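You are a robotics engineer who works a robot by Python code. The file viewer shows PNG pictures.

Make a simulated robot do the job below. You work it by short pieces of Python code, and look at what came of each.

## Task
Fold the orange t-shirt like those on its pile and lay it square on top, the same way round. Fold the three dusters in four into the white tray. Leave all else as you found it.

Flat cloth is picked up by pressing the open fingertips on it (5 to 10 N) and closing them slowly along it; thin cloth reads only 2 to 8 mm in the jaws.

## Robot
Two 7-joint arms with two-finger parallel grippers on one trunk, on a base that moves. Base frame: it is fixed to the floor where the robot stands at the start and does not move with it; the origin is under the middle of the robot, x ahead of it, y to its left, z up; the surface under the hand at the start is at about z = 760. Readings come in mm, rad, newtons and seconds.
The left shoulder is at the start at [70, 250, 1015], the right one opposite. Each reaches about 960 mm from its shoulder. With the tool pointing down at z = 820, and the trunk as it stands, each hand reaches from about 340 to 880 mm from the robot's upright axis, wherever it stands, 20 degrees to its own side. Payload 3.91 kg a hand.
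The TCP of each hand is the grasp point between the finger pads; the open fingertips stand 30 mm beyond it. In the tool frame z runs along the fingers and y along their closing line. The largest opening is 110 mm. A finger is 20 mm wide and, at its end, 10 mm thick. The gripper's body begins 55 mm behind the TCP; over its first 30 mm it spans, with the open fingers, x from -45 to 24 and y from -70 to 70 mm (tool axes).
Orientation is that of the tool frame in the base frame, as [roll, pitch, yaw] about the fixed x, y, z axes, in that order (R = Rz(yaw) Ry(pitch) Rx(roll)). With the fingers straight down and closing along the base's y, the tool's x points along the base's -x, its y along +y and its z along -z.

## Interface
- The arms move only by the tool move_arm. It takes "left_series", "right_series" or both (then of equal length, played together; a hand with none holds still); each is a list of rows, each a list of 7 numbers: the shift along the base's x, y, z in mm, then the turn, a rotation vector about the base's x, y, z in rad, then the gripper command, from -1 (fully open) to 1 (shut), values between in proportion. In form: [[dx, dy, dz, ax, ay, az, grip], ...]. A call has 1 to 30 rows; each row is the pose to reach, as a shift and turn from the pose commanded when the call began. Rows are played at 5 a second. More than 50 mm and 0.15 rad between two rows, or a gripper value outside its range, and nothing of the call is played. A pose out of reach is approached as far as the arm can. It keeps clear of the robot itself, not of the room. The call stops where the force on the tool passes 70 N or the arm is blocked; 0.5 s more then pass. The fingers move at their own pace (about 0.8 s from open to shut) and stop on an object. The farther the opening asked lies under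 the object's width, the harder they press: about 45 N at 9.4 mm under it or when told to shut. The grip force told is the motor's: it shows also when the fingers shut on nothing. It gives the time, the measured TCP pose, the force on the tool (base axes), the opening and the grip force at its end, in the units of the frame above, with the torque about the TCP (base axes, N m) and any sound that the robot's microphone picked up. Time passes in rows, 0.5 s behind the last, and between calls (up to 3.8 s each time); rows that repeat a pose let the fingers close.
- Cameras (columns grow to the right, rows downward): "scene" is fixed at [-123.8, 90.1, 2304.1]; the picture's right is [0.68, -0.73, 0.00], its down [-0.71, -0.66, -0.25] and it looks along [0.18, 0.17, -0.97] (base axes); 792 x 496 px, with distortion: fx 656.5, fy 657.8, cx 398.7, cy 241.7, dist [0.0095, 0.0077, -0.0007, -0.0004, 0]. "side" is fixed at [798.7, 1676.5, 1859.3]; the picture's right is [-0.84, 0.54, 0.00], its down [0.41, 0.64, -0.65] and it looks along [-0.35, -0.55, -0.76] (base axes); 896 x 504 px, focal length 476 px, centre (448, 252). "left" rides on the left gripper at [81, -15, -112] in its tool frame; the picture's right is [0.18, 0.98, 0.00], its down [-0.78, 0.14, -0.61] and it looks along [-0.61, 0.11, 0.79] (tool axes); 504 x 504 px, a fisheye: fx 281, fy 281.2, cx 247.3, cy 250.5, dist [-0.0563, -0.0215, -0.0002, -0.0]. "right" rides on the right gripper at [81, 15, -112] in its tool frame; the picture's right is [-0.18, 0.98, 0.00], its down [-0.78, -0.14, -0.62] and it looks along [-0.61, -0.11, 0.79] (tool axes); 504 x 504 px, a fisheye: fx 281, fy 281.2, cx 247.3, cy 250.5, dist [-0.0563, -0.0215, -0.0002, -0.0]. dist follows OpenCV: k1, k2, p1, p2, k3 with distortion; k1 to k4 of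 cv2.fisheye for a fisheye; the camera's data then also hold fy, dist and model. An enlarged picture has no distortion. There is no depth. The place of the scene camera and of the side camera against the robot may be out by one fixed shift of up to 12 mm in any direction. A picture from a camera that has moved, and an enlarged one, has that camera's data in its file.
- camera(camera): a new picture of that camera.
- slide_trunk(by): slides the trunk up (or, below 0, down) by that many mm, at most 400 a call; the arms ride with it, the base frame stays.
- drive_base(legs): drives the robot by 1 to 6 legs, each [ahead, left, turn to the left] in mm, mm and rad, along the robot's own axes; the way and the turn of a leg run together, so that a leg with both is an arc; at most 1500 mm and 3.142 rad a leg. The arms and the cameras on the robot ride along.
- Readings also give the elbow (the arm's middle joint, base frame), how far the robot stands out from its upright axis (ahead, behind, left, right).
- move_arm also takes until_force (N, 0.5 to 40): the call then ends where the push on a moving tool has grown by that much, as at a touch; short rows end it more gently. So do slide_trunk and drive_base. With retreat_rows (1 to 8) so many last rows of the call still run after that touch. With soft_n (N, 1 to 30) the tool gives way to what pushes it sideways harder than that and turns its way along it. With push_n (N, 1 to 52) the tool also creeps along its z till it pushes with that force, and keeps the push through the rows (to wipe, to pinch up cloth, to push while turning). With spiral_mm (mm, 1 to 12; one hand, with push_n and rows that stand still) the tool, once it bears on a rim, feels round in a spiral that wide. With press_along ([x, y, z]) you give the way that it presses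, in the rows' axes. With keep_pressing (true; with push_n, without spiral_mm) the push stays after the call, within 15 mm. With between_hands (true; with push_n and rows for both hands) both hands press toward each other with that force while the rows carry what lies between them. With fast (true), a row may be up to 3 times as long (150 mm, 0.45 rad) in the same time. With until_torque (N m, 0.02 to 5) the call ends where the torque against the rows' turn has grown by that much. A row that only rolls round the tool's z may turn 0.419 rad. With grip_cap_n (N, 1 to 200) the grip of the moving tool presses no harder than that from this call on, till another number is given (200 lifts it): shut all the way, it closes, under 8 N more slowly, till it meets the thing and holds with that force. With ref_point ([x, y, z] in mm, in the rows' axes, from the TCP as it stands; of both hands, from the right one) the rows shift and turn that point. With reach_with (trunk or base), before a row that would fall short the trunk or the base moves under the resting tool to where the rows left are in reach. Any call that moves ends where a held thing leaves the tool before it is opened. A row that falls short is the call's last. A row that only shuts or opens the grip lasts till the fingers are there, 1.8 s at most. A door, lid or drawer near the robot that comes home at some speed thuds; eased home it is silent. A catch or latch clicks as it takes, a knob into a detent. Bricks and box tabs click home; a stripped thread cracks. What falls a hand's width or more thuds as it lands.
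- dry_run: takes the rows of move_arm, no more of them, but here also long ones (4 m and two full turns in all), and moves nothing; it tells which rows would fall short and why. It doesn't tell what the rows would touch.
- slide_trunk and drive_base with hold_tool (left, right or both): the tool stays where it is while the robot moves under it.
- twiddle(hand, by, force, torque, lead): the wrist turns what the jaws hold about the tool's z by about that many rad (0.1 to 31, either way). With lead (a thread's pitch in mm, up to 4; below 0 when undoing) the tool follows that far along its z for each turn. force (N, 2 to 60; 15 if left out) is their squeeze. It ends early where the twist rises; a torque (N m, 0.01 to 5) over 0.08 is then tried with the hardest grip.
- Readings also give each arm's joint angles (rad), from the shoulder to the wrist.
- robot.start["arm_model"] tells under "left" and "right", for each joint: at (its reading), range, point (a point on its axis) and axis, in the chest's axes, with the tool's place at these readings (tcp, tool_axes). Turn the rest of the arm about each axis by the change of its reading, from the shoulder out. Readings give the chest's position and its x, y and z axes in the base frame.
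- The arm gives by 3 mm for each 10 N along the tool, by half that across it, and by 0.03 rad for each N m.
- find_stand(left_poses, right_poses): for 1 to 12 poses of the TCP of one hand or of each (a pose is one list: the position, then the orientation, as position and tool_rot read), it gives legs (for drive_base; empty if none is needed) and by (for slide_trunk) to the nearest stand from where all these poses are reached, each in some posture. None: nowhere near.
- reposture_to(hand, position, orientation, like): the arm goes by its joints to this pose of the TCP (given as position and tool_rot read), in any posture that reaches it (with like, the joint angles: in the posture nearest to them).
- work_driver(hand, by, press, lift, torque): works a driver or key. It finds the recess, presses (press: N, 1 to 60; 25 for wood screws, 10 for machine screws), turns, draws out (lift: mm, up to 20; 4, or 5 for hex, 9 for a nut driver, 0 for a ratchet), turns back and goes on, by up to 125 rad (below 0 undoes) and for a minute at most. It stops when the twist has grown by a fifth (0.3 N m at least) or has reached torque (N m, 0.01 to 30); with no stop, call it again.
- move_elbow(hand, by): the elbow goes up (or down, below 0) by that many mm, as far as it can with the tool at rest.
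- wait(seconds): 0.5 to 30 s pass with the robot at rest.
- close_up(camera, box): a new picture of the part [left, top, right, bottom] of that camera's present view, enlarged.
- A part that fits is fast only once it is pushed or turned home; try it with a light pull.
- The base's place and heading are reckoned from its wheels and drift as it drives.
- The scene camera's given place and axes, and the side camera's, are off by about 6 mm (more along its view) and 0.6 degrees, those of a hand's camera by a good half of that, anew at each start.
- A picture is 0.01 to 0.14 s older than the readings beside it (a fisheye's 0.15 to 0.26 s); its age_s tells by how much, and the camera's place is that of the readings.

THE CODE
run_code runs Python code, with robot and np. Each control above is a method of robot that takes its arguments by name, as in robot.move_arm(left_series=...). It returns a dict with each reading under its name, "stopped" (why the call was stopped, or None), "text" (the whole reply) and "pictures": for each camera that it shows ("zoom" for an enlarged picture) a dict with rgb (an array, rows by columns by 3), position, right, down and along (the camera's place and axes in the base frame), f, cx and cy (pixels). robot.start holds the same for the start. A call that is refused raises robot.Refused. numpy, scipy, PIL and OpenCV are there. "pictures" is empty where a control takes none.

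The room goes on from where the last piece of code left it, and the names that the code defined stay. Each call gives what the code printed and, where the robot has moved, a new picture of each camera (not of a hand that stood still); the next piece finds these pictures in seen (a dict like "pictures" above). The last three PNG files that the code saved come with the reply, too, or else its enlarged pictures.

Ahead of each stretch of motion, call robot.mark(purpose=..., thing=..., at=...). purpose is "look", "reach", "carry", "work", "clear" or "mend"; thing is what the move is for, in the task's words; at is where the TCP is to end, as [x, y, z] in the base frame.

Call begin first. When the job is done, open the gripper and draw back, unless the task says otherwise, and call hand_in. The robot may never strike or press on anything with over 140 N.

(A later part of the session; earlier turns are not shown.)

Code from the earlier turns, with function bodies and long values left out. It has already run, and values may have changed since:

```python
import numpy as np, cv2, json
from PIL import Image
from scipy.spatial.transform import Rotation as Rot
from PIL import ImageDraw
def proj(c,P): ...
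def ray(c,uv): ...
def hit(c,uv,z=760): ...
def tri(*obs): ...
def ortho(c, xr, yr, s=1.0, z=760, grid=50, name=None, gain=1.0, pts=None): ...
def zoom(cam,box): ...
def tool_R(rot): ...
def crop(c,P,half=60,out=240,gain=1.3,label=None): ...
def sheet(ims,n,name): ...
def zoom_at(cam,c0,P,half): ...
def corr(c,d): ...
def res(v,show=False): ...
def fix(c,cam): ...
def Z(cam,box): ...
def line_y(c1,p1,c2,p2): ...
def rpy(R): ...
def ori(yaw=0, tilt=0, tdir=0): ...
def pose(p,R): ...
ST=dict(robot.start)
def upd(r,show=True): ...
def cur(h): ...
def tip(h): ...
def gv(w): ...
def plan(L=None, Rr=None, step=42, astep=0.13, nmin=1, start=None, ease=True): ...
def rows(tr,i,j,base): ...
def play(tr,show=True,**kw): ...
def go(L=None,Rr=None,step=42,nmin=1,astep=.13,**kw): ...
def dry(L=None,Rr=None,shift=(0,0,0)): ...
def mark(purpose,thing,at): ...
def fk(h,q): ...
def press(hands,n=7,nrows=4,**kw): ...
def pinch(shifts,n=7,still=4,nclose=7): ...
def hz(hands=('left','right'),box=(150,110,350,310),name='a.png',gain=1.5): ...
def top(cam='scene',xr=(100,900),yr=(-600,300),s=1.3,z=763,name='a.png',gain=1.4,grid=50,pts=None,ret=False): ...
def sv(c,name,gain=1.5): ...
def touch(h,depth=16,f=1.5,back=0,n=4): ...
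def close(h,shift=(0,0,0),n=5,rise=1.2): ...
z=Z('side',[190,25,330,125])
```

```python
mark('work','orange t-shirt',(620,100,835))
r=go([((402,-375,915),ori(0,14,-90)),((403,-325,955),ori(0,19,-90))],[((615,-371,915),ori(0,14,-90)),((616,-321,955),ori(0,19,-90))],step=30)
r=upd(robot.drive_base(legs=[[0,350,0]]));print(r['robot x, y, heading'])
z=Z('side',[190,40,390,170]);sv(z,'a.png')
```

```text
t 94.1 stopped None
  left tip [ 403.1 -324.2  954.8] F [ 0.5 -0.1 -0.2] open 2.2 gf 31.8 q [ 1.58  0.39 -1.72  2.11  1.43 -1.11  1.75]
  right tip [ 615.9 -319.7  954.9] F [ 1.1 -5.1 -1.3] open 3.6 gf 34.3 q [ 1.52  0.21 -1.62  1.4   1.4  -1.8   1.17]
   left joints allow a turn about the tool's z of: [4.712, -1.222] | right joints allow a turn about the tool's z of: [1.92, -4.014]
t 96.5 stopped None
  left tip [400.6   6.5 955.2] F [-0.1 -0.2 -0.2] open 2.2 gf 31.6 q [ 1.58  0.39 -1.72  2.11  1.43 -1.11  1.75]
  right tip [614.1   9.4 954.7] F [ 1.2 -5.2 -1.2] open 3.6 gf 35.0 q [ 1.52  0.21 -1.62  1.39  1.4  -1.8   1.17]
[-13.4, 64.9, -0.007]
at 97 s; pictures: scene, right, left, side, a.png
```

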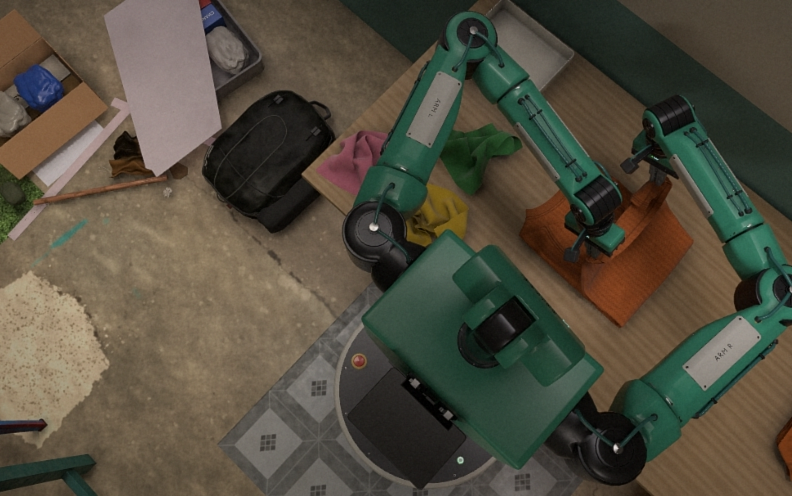

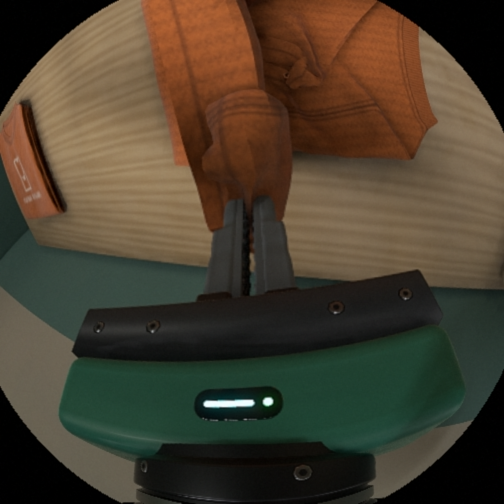

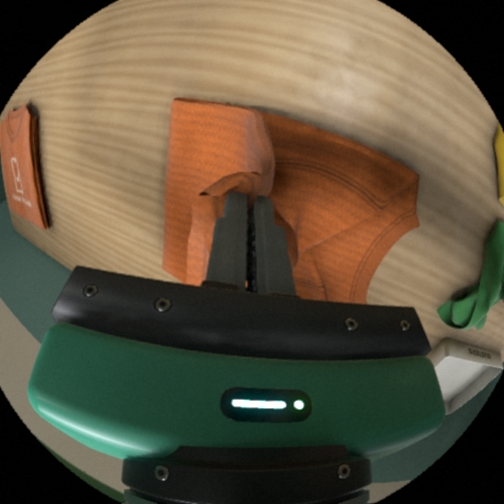

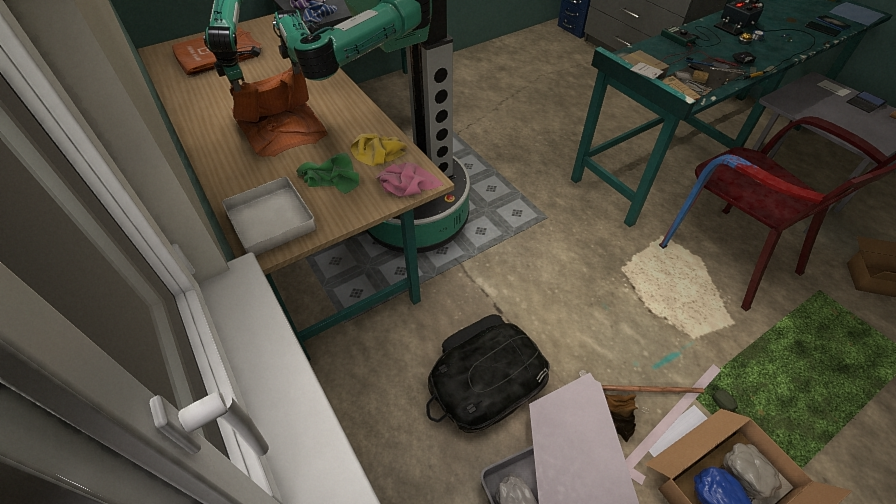

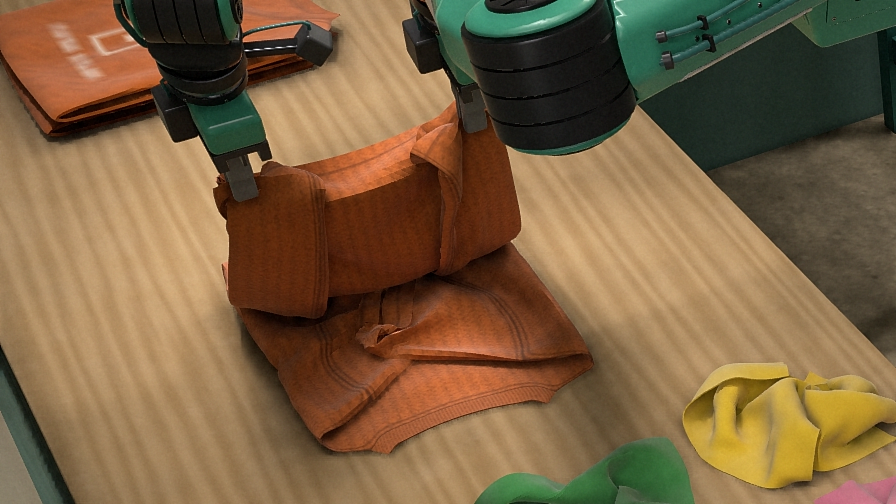

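```python
c=top(xr=(300,750),yr=(-350,300),name='c.png')
Lw=[((403,50,900),ori(0,30,-90)),((406,78,845),ori(0,39,-90)),((408,88,808),ori(0,44,-90))]
Rw=[((616,53,900),ori(0,30,-90)),((619,81,845),ori(0,39,-90)),((621,91,808),ori(0,44,-90))]
d=dry(Lw+[((408,125,815),ori(0,40,-90))],Rw+[((621,128,815),ori(0,40,-90))])
mark('work','orange t-shirt',(621,112,830))
r=go(Lw,Rw,step=26)
c=top(xr=(300,750),yr=(-350,300),name='a.png');z=Z('side',[200,60,360,170]);sv(z,'b.png')
```

```text
right hand would fall short: row 4 (row 4: the arm would meet the robot's body; short by 14.0 mm and 0.035 rad; the last pose is in reach with the trunk moved by -100.0 mm; with reach_with the robot looks for a place from which the rows are in reach)
t 99.7 stopped None
  left tip [407.8  89.2 807.8] F [ 0.2  0.1 -0.3] open 2.2 gf 31.9 q [ 1.19  0.78 -1.86  2.06  1.25 -0.49  1.27]
  right tip [621.1  91.6 807.3] F [ 0.8 -4.4  0. ] open 3.6 gf 34.6 q [ 1.29 -0.35 -1.97  0.6   1.26 -1.84  1.01]
   left joints allow a turn about the tool's z of: [6.283, -1.92] | right joints allow a turn about the tool's z of: [2.094, -4.014]
at 101 s; pictures: scene, right, left, side, c.png, a.png, b.png
```

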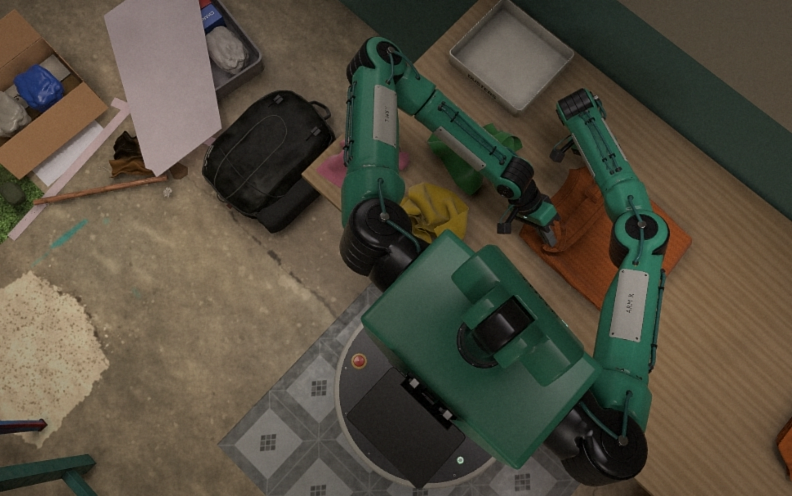

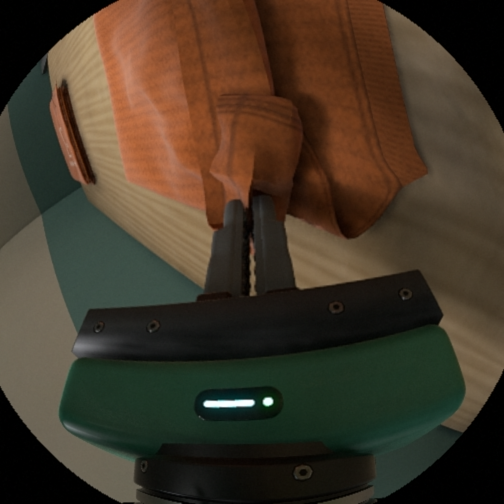

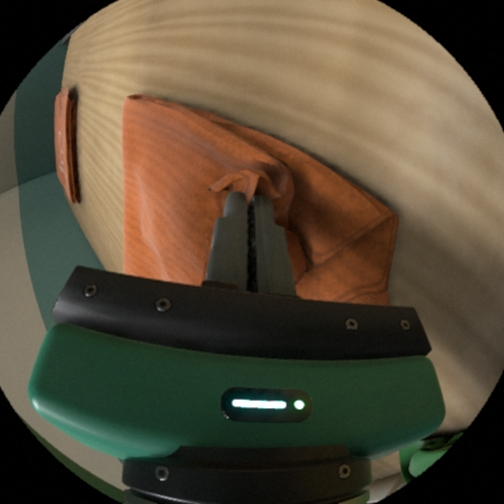

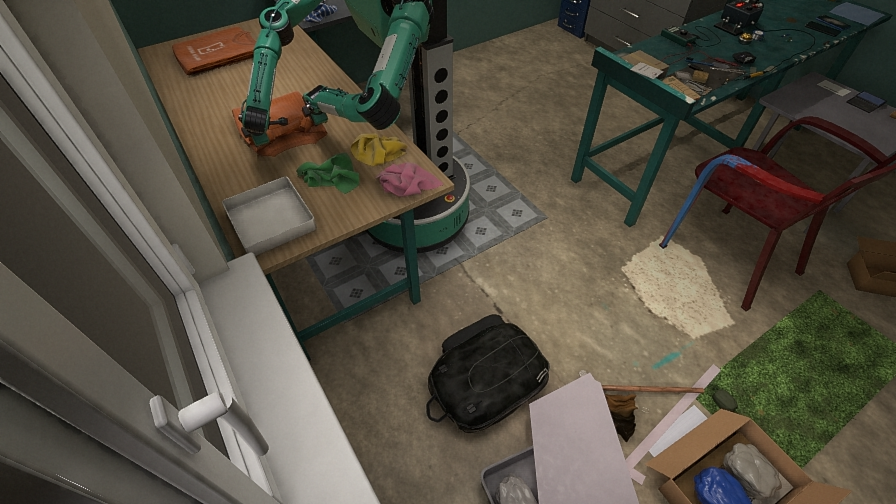

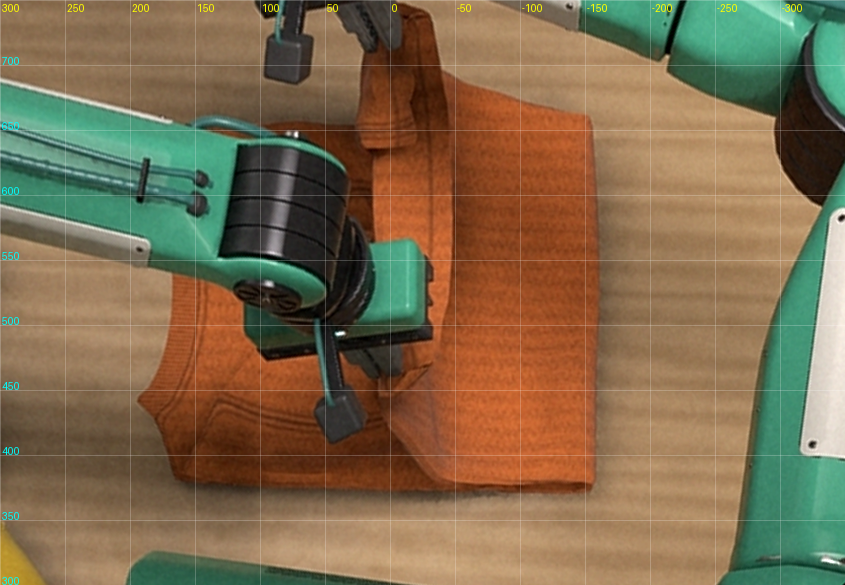

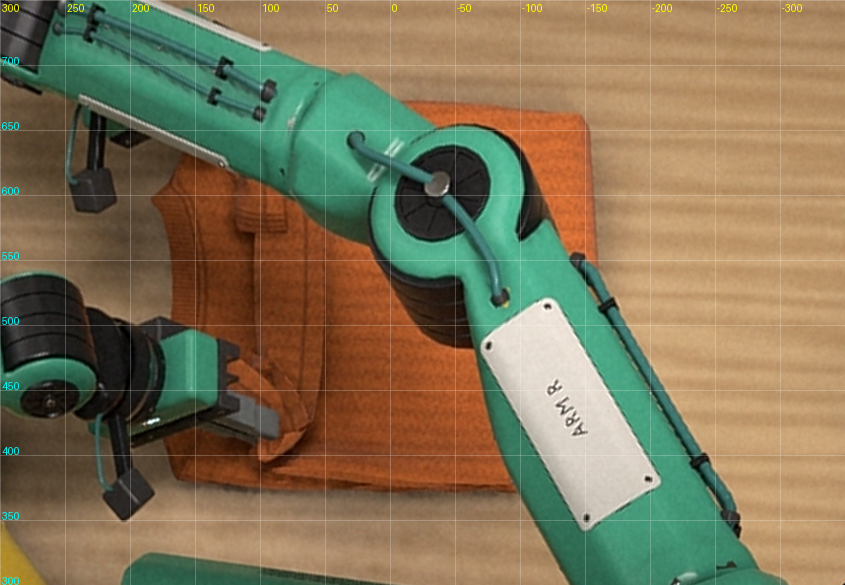

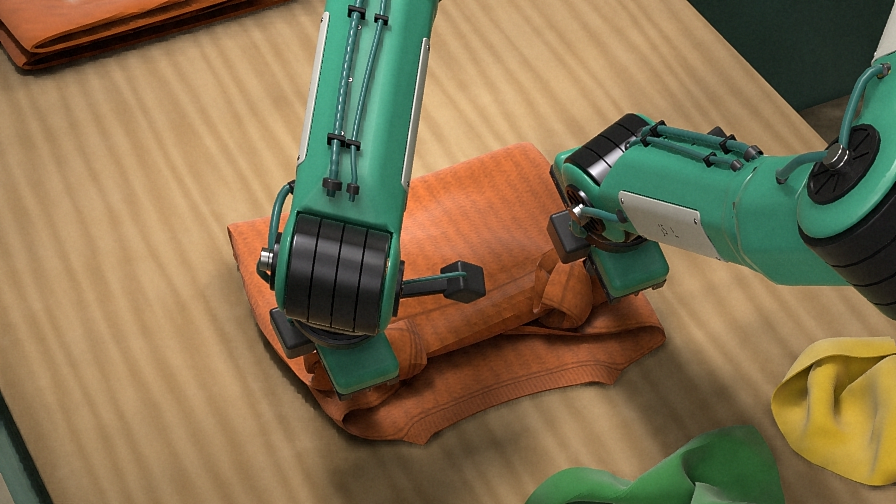

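```python
mark('clear','orange t-shirt',(610,90,885))
r=go([((408,90,793),None,0),((408,96,796),None,24),((410,112,818),ori(0,34,-90),32),((420,95,865),ori(0,10,-90),26)],
     [((621,92,793),None,0),((621,97,796),None,24),((620,113,818),ori(0,34,-90),32),((615,95,865),ori(0,10,-90),26)],step=25,nmin=11)
c=top(xr=(300,750),yr=(-350,300),name='a.png');z=Z('side',[215,80,345,165]);sv(z,'b.png')
```

```text
t 103.8 stopped None
  left tip [419.5  95.1 865.6] F [0.1 0.  0.1] open 25.6 gf 0.2 q [ 1.49  0.51 -1.87  2.09  1.32 -1.14  1.64]
  right tip [614.1  94.9 866. ] F [ 1.5 -5.4 -1.4] open 25.6 gf 0.0 q [ 1.39  0.08 -1.65  1.24  1.35 -1.58  1.18]
   left joints allow a turn about the tool's z of: [4.712, -1.396] | right joints allow a turn about the tool's z of: [1.92, -4.189]
at 104 s; pictures: scene, right, left, side, a.png, b.png
```

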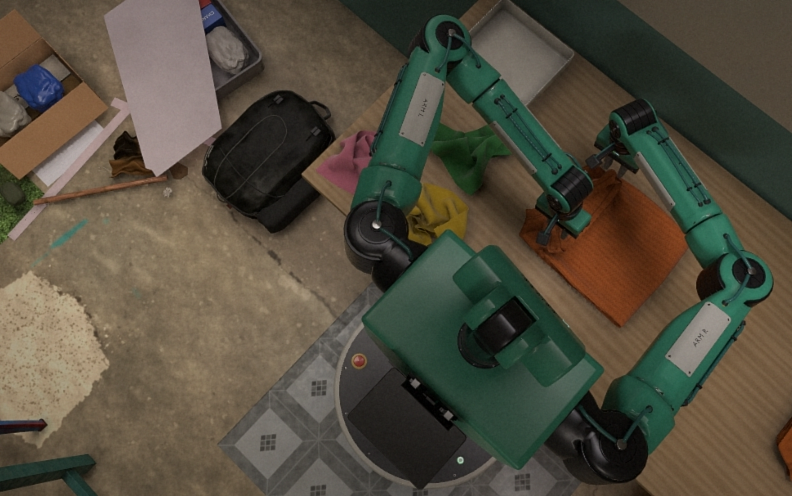

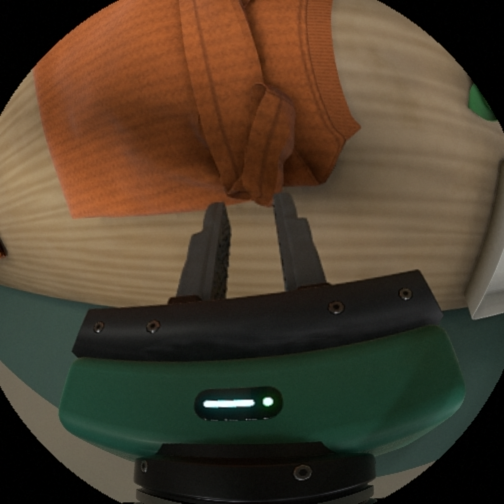

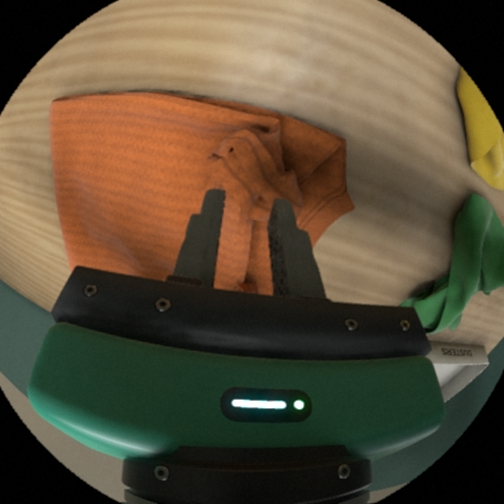

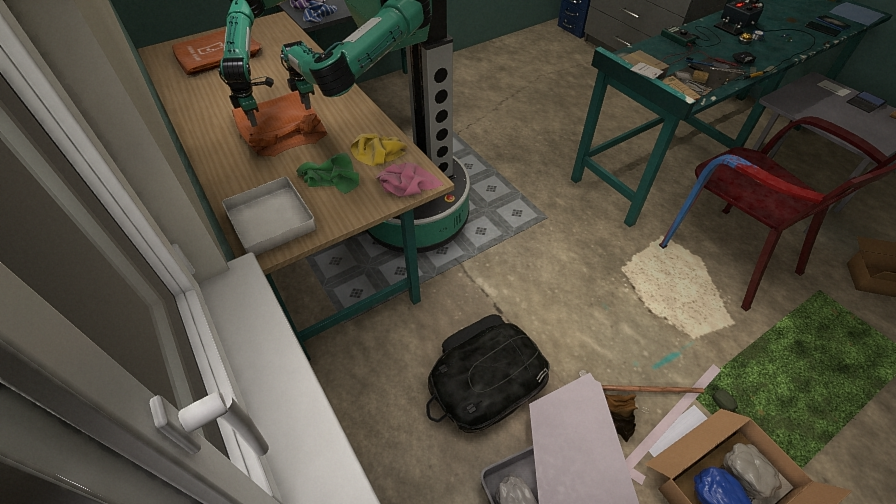

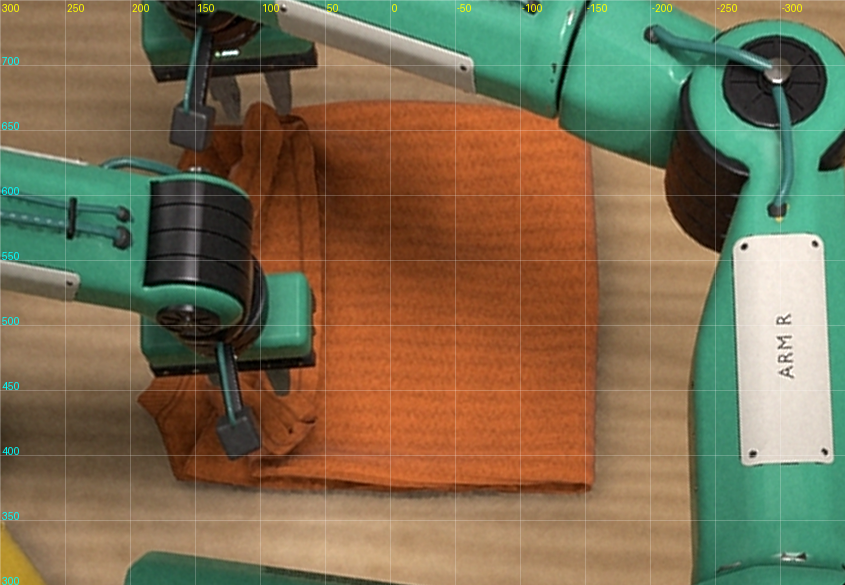

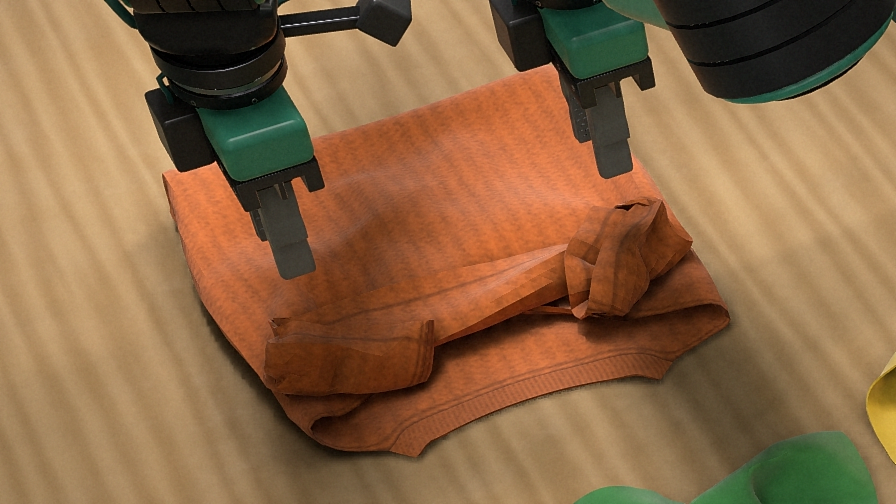

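```python
def epi(ca,pa,cb,zs=(765,775,785,795,805,815,825),img=None,gain=1.5):
    I=img or Image.fromarray(np.clip(cb['rgb']*float(gain),0,255).astype(np.uint8));D=ImageDraw.Draw(I)
    for p in pa:
        for zz in zs:
            u=proj(cb,hit(ca,p,zz));D.ellipse([u[0]-2,u[1]-2,u[0]+2,u[1]+2],fill=(0,255,255));D.text((u[0]+4,u[1]-5),str(zz),fill=(255,255,255))
    return I
z1=Z('side',[240,105,335,160]);sv(z1,'a.png')
z3=Z('scene',[535,160,665,275]);sv(z3,'b.png',1.8)
zr=zoom('right',[150,10,370,230]);zl=zoom('left',[150,90,370,310])
sheet([Image.fromarray(np.clip(q['rgb']*1.5,0,255).astype(np.uint8)) for q in(zl,zr)],2,'c.png')
```

```text
at 104 s; pictures: a.png, b.png, c.png
```

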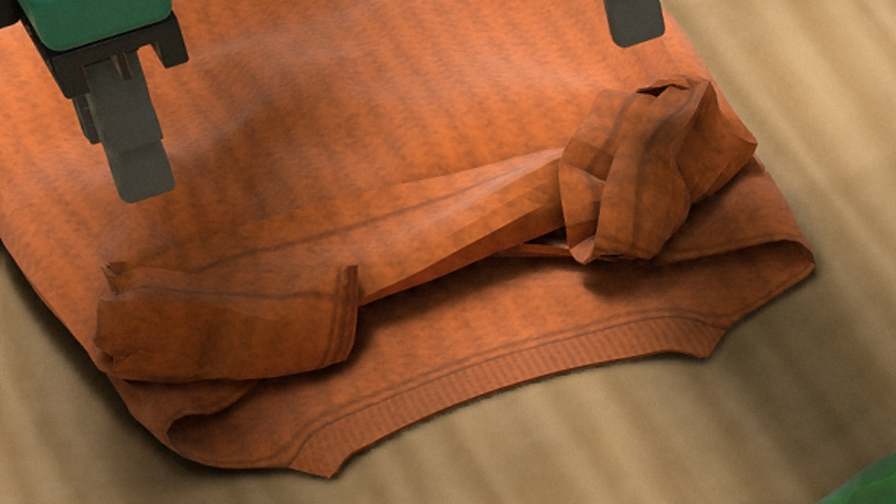

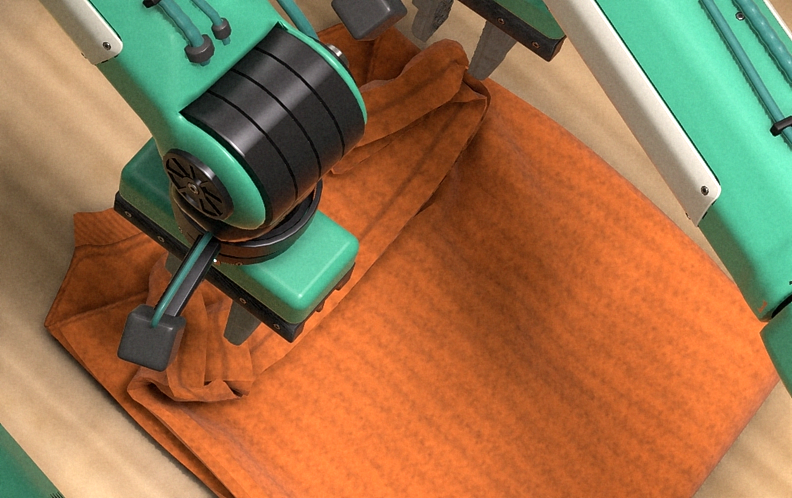

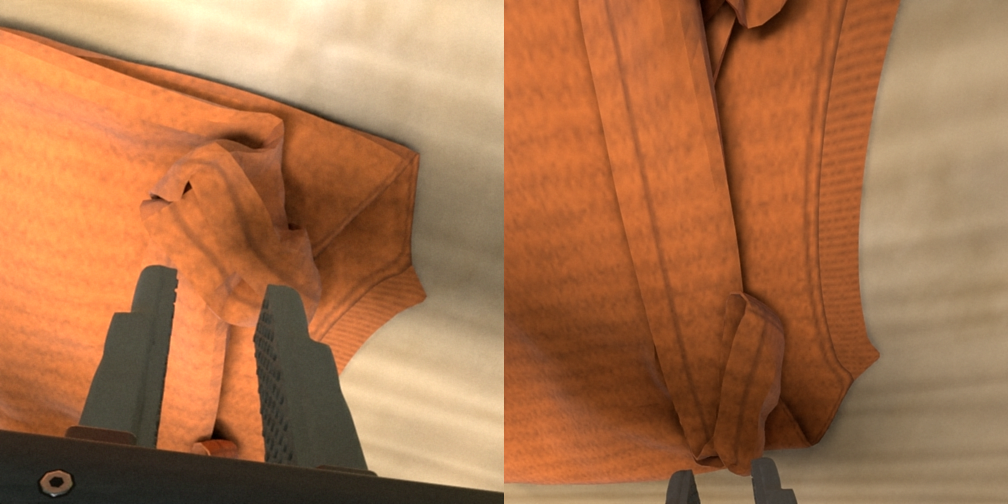

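```python
print('near tip',tri((z1,(660,88)),(zl,(187,186)),(z3,(207,384))))
print('far flap corner',tri((z1,(348,266)),(zr,(729-504,294))))
print('far crease tip',tri((z1,(108,268)),(zr,(700-504,462)),(z3,(487,95))))
print('near crease bend',tri((z1,(755,145)),(zl,(280,118)),(z3,(130,385))))
for zz in(785,795,805):print(zz,hit(z3,(370,270),zz).round(),hit(z1,(380,186),zz).round(),hit(zr,(610-504,180),zz).round())
```

```text
near tip (array([402.76537136,  73.31649738, 808.48241508]), [0.4678619447217985, 2.7302298012794384, 2.6762654073674916])
far flap corner (array([548.05132496,  98.15445181, 792.63303938]), [2.628124352114604, 2.6281243521145923])
far crease tip (array([634.235067  ,  67.85033934, 807.41158709]), [0.4708068583277493, 1.8580001583904997, 1.523193506282255])
near crease bend (array([377.8282004 , 102.634225  , 788.25183128]), [0.42108702737324405, 3.7168534160224165, 3.518548551697608])
785 [522.  52. 785.] [519.  40. 785.] [492.  48. 785.]
795 [518.  52. 795.] [521.  55. 795.] [494.  52. 795.]
805 [513.  52. 805.] [524.  71. 805.] [496.  56. 805.]
at 104 s; pictures: none, as the robot has not moved
```

```python
pth=[(50,845,4),(36,815,0),(42,799,0),(75,801,4),(105,800,10),(128,791,15),(143,781,18),(143,812,14),(100,860,5)]
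Lw=[((412,y,z),ori(0,t,-90),8) for y,z,t in pth];Rw=[((616,y+2,z),ori(0,t,-90),8) for y,z,t in pth]
mark('work','orange t-shirt',(616,154,810))
r=go(Lw,Rw,step=20)
c=top(xr=(300,750),yr=(-350,300),name='a.png');z=Z('side',[215,80,345,165]);sv(z,'b.png')
```

```text
t 108.8 stopped None
  left tip [411.7 100.  859.9] F [-0.1  0.  -0.1] open 7.2 gf 0.0 q [ 1.52  0.46 -1.91  2.09  1.33 -1.19  1.68]
  right tip [616.2 101.8 860. ] F [ 1.8 -5.6 -1.5] open 7.9 gf 0.0 q [ 1.36  0.1  -1.62  1.25  1.36 -1.52  1.16]
   left joints allow a turn about the tool's z of: [4.712, -1.396] | right joints allow a turn about the tool's z of: [1.92, -4.014]
at 109 s; pictures: scene, right, left, side, a.png, b.png
```

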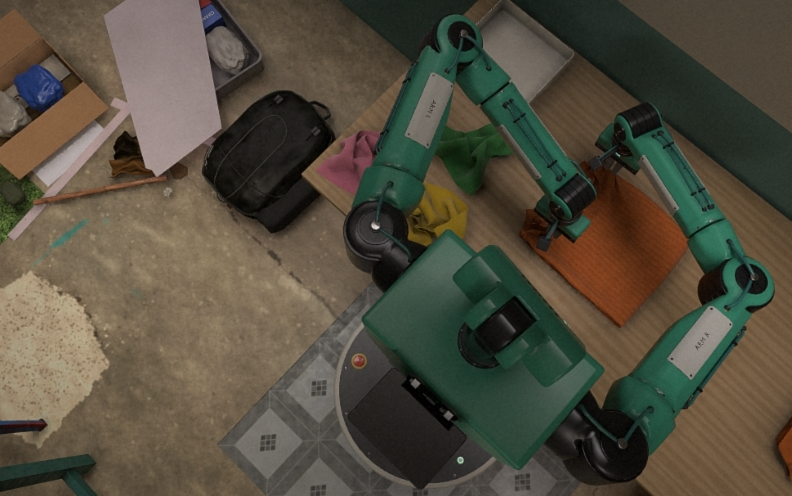

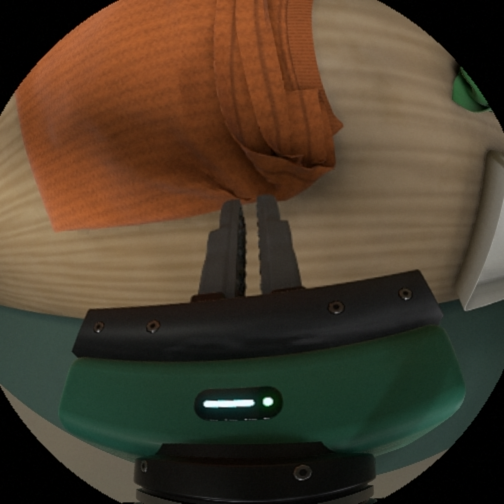

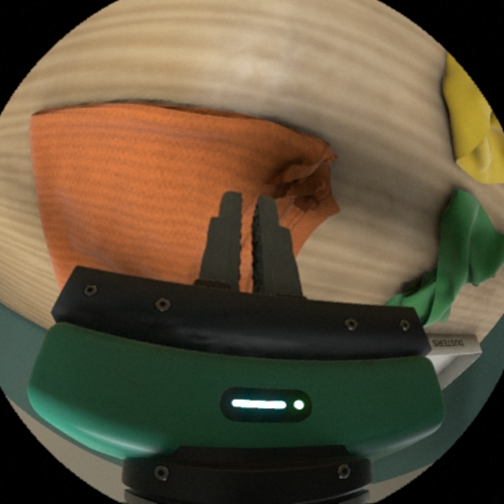

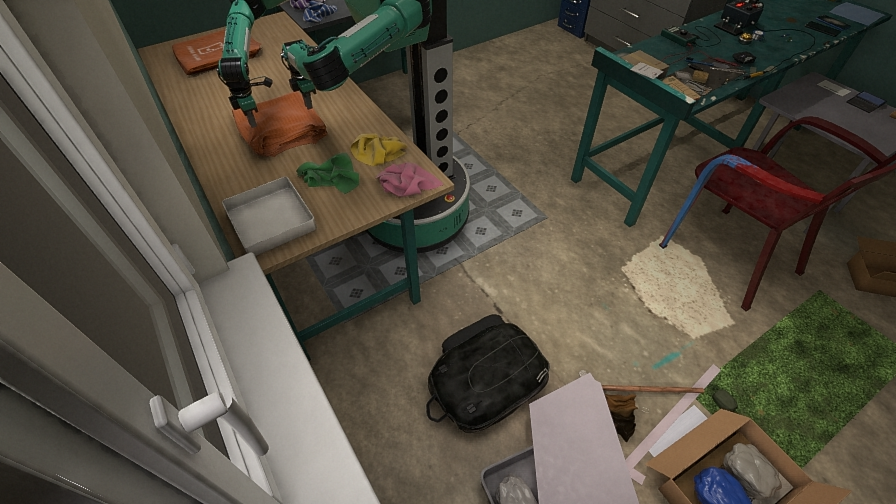

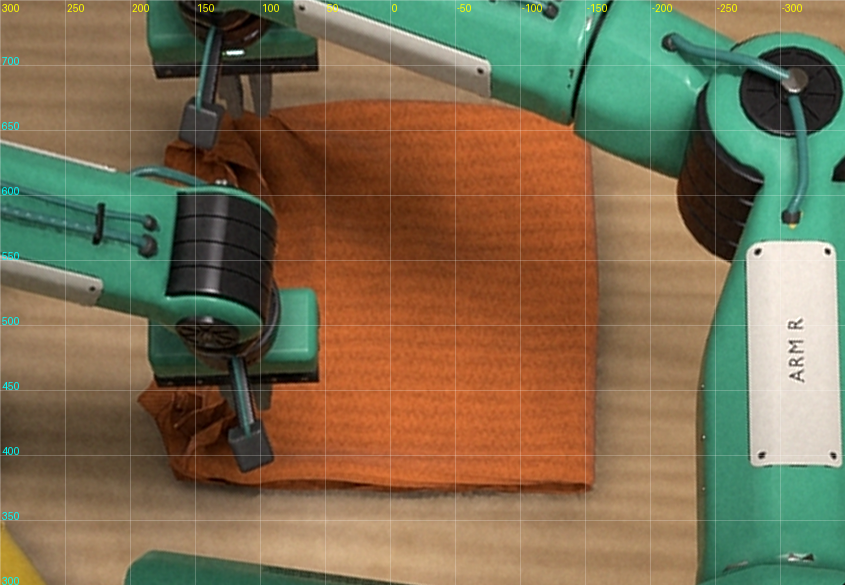

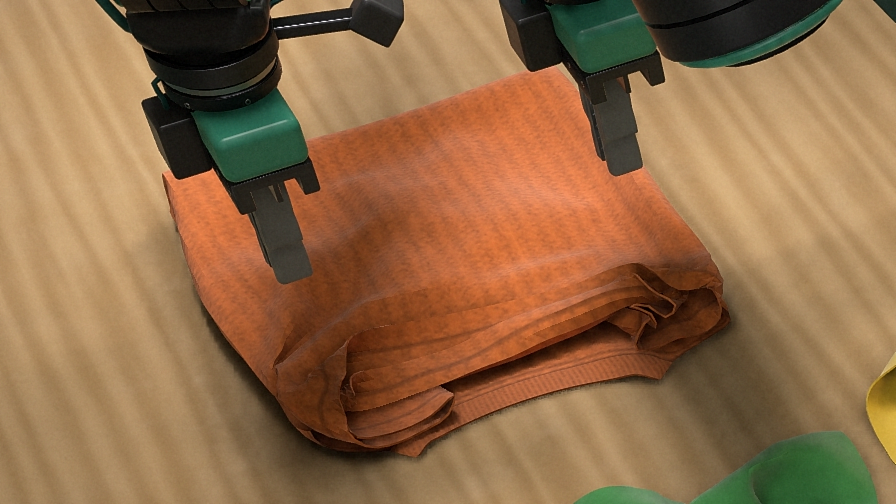

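```python
z=Z('side',[250,0,480,130]);sv(z,'a.png',2.2)
sv(seen['left'],'b.png',1.5)
```

```text
at 109 s; pictures: a.png, b.png
```

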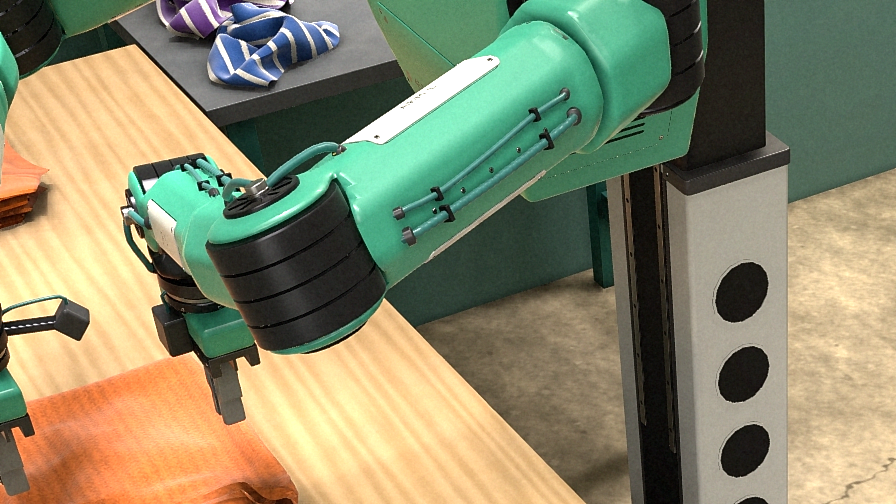

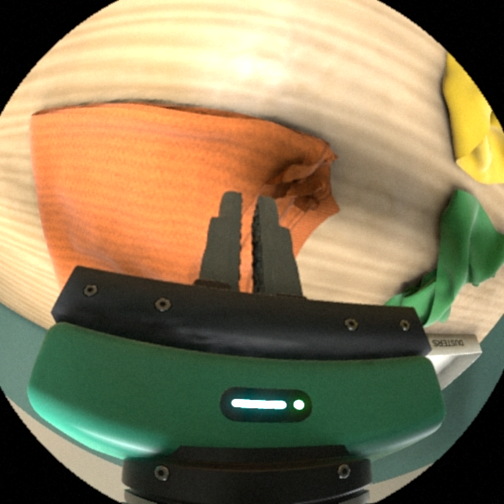

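```python
for zz in(700,750,800):print(zz,[hit(z,p,zz).round() for p in[(208,112),(398,58),(103,3)]])
print(hit(z,(605,287),0).round(),hit(z,(420,325),0).round())
print('front leg ray',[hit(z,(250,150),zz).round() for zz in(600,650,700)])
Image.fromarray(np.clip(z['rgb'][:260,80:480].astype(float)*3.5,0,255).astype(np.uint8)).resize((1200,780)).save('a.png')
```

```text
700 [array([  94., -844.,  700.]), array([-192., -851.,  700.]), array([   93., -1258.,   700.])]
750 [array([ 125., -735.,  750.]), array([-149., -742.,  750.]), array([  124., -1131.,   750.])]
800 [array([ 156., -626.,  800.]), array([-105., -633.,  800.]), array([  155., -1004.,   800.])]
[ -701. -1263.     0.] [ -345. -1335.     0.]
front leg ray [array([  27., -917.,  600.]), array([  58., -814.,  650.]), array([  89., -711.,  700.])]
at 109 s; pictures: a.png
```

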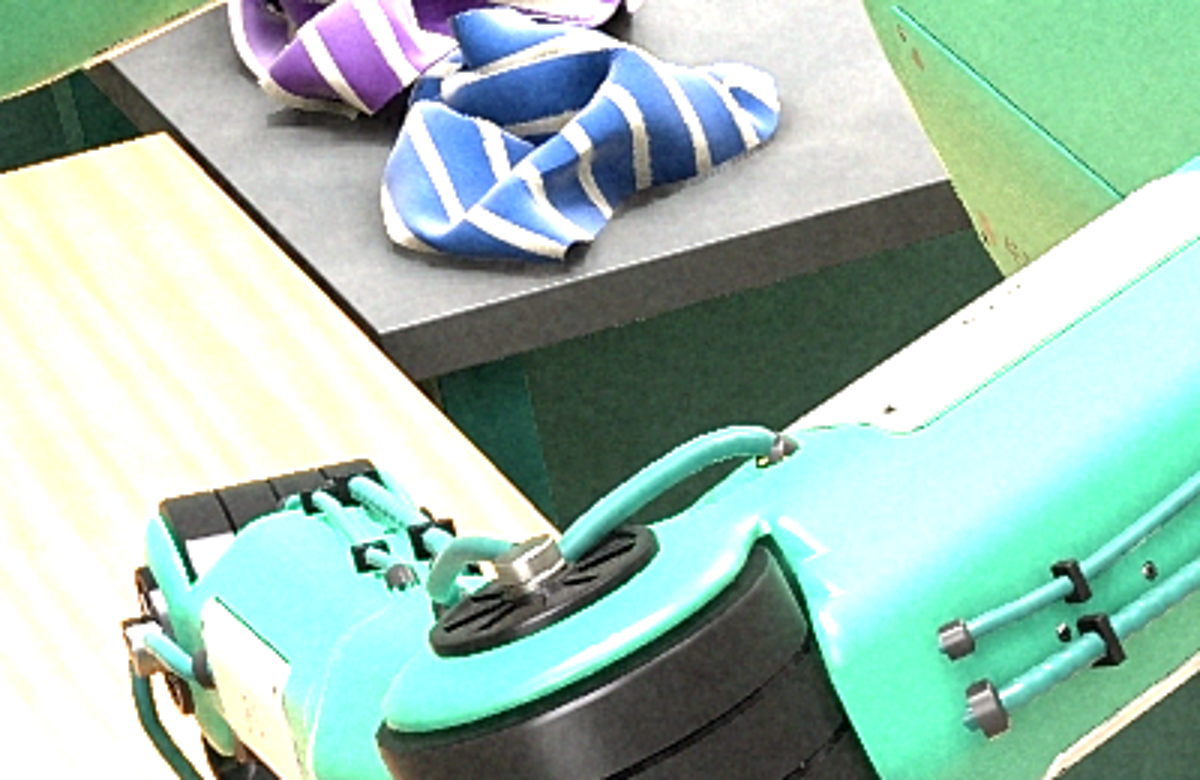

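```python
def T_stand(W,stand):
    # poses that, from the present stand, look as W does from `stand` (x,y,heading deg,dz)
    x0,y0,h0=ST['robot x, y, heading'];x,y,h,dz=stand
    Q=Rot.from_euler('z',h0-np.radians(h)).as_matrix()
    return [(Q@(np.array(a[0],float)-[x,y,dz])+[x0,y0,0],None if a[1] is None else Q@a[1],*a[2:]) for a in W]
stand=(50,-385,-15,0)
lay=[(320,1175,0),(320,1125,0),(400,1075,3),(550,960,8),(680,850,12),(722,808,14),(735,850,10)]
Lw=[((x,-703+115,z),ori(-90,t,180)) for x,z,t in lay];Rw=[((x,-703-115,z),ori(-90,t,180)) for x,z,t in lay]
pre_L=[((400,-149,765),ori(0)),((400,-80,1000),ori(0)),((400,-70,1170),ori(0))];pre_R=[((630,-149,765),ori(0)),((630,-80,1000),ori(0)),((630,-70,1170),ori(0))]
for stand in[(50,-385,-15,0),(70,-385,-15,0),(70,-385,-12,30)]:
    print(stand);d=dry(pre_L+T_stand(Lw,stand),pre_R+T_stand(Rw,stand))
mark('reach','orange t-shirt',(630,-149,850))
r=go([((404,-40,865),ori(0),30),((400,-149,822),ori(0),44)],[((624,-40,865),ori(0),30),((630,-149,822),ori(0),44)])
```

```text
(50, -385, -15, 0)
every row is in reach
(70, -385, -15, 0)
every row is in reach
(70, -385, -12, 30)
every row is in reach
t 112.0 stopped None
  left tip [ 401.6 -148.4  821.7] F [-0.1  0.3 -0.1] open 44.3 gf 0.0 q [ 1.41 -0.23 -1.87  1.46  1.43 -1.3   1.74]
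  right tip [ 630.2 -147.7  821.5] F [ 1.9 -5.9 -1.5] open 43.9 gf 0.0 q [ 1.3   0.64 -1.61  1.48  1.38 -1.35  0.86]
   left joints allow a turn about the tool's z of: [4.712, -1.222] | right joints allow a turn about the tool's z of: [2.094, -3.84]
at 112 s; pictures: scene, right, left, side
```

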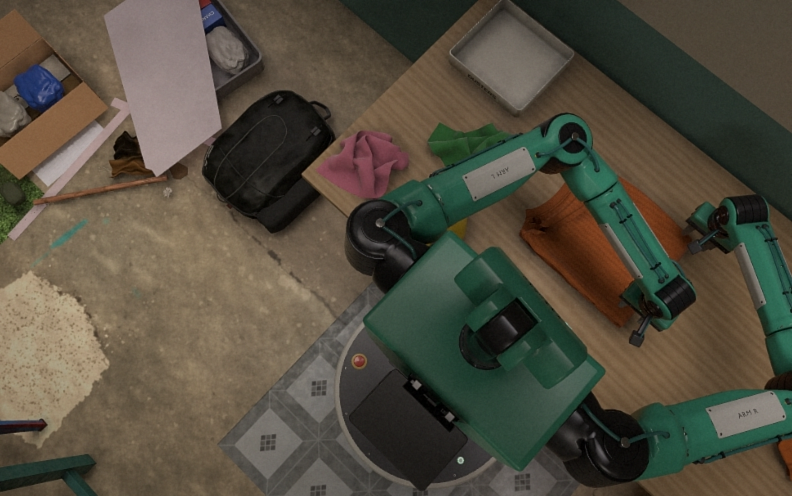

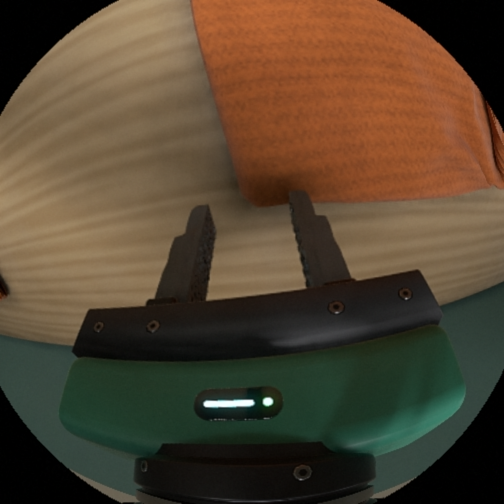

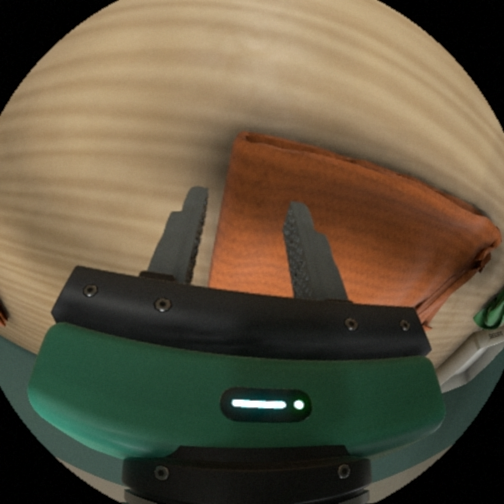

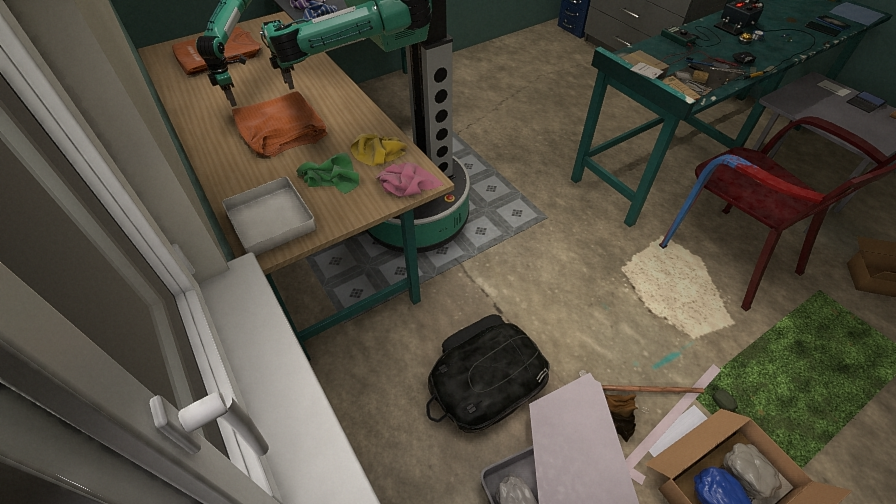

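```python
ortho(seen['left'],(330,540),(-240,-20),2.5,z=771,name='a.png',gain=1.1)
ortho(seen['right'],(520,730),(-240,-20),2.5,z=771,name='b.png',gain=1.4)
```

```text
at 112 s; pictures: a.png, b.png
```

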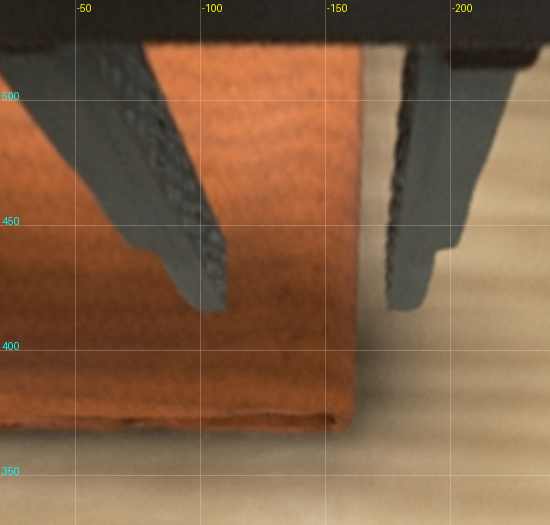

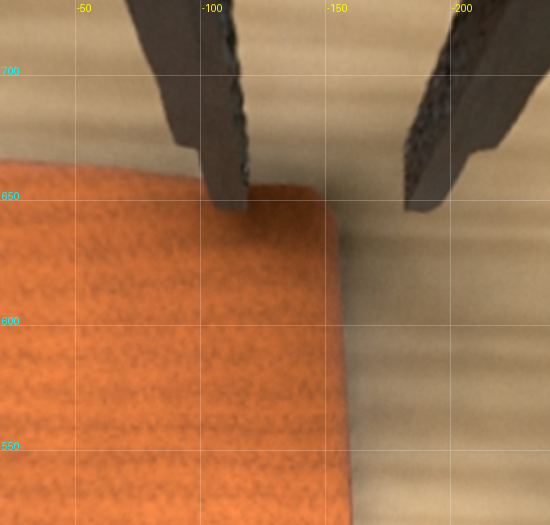

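```python
mark('reach','orange t-shirt',(620,-129,799))
r=go([((400,-153,774),None,44)],[((620,-147,772),None,44)],step=22)
r=pinch({'left':(0,18,0),'right':(0,18,0)},6,still=4,nclose=6)
hz()
```

```text
t 112.9 stopped None
  left tip [ 399.9 -153.   773.7] F [0.1 0.6 1.2] open 44.3 gf 0.2 q [ 1.33 -0.25 -1.92  1.39  1.38 -1.25  1.72]
  right tip [ 620.  -147.5  772.9] F [ 2.1 -5.7 -0.7] open 43.9 gf 0.3 q [ 1.23  0.62 -1.62  1.45  1.32 -1.28  0.86]
   left joints allow a turn about the tool's z of: [4.712, -1.571] | right joints allow a turn about the tool's z of: [2.094, -3.84]
t 115.5 stopped None
  left tip [ 399.  -136.5  770.8] F [ 0.5 -1.7  6.1] open 5.8 gf 28.9 q [ 1.33 -0.21 -1.93  1.44  1.35 -1.24  1.74]
  right tip [ 619.6 -129.9  766.9] F [ 1.8 -8.5  5.7] open 7.2 gf 30.5 q [ 1.22  0.59 -1.62  1.44  1.3  -1.28  0.88]
   left joints allow a turn about the tool's z of: [4.712, -1.571] | right joints allow a turn about the tool's z of: [2.094, -3.84]
at 116 s; pictures: scene, right, left, side, a.png
```

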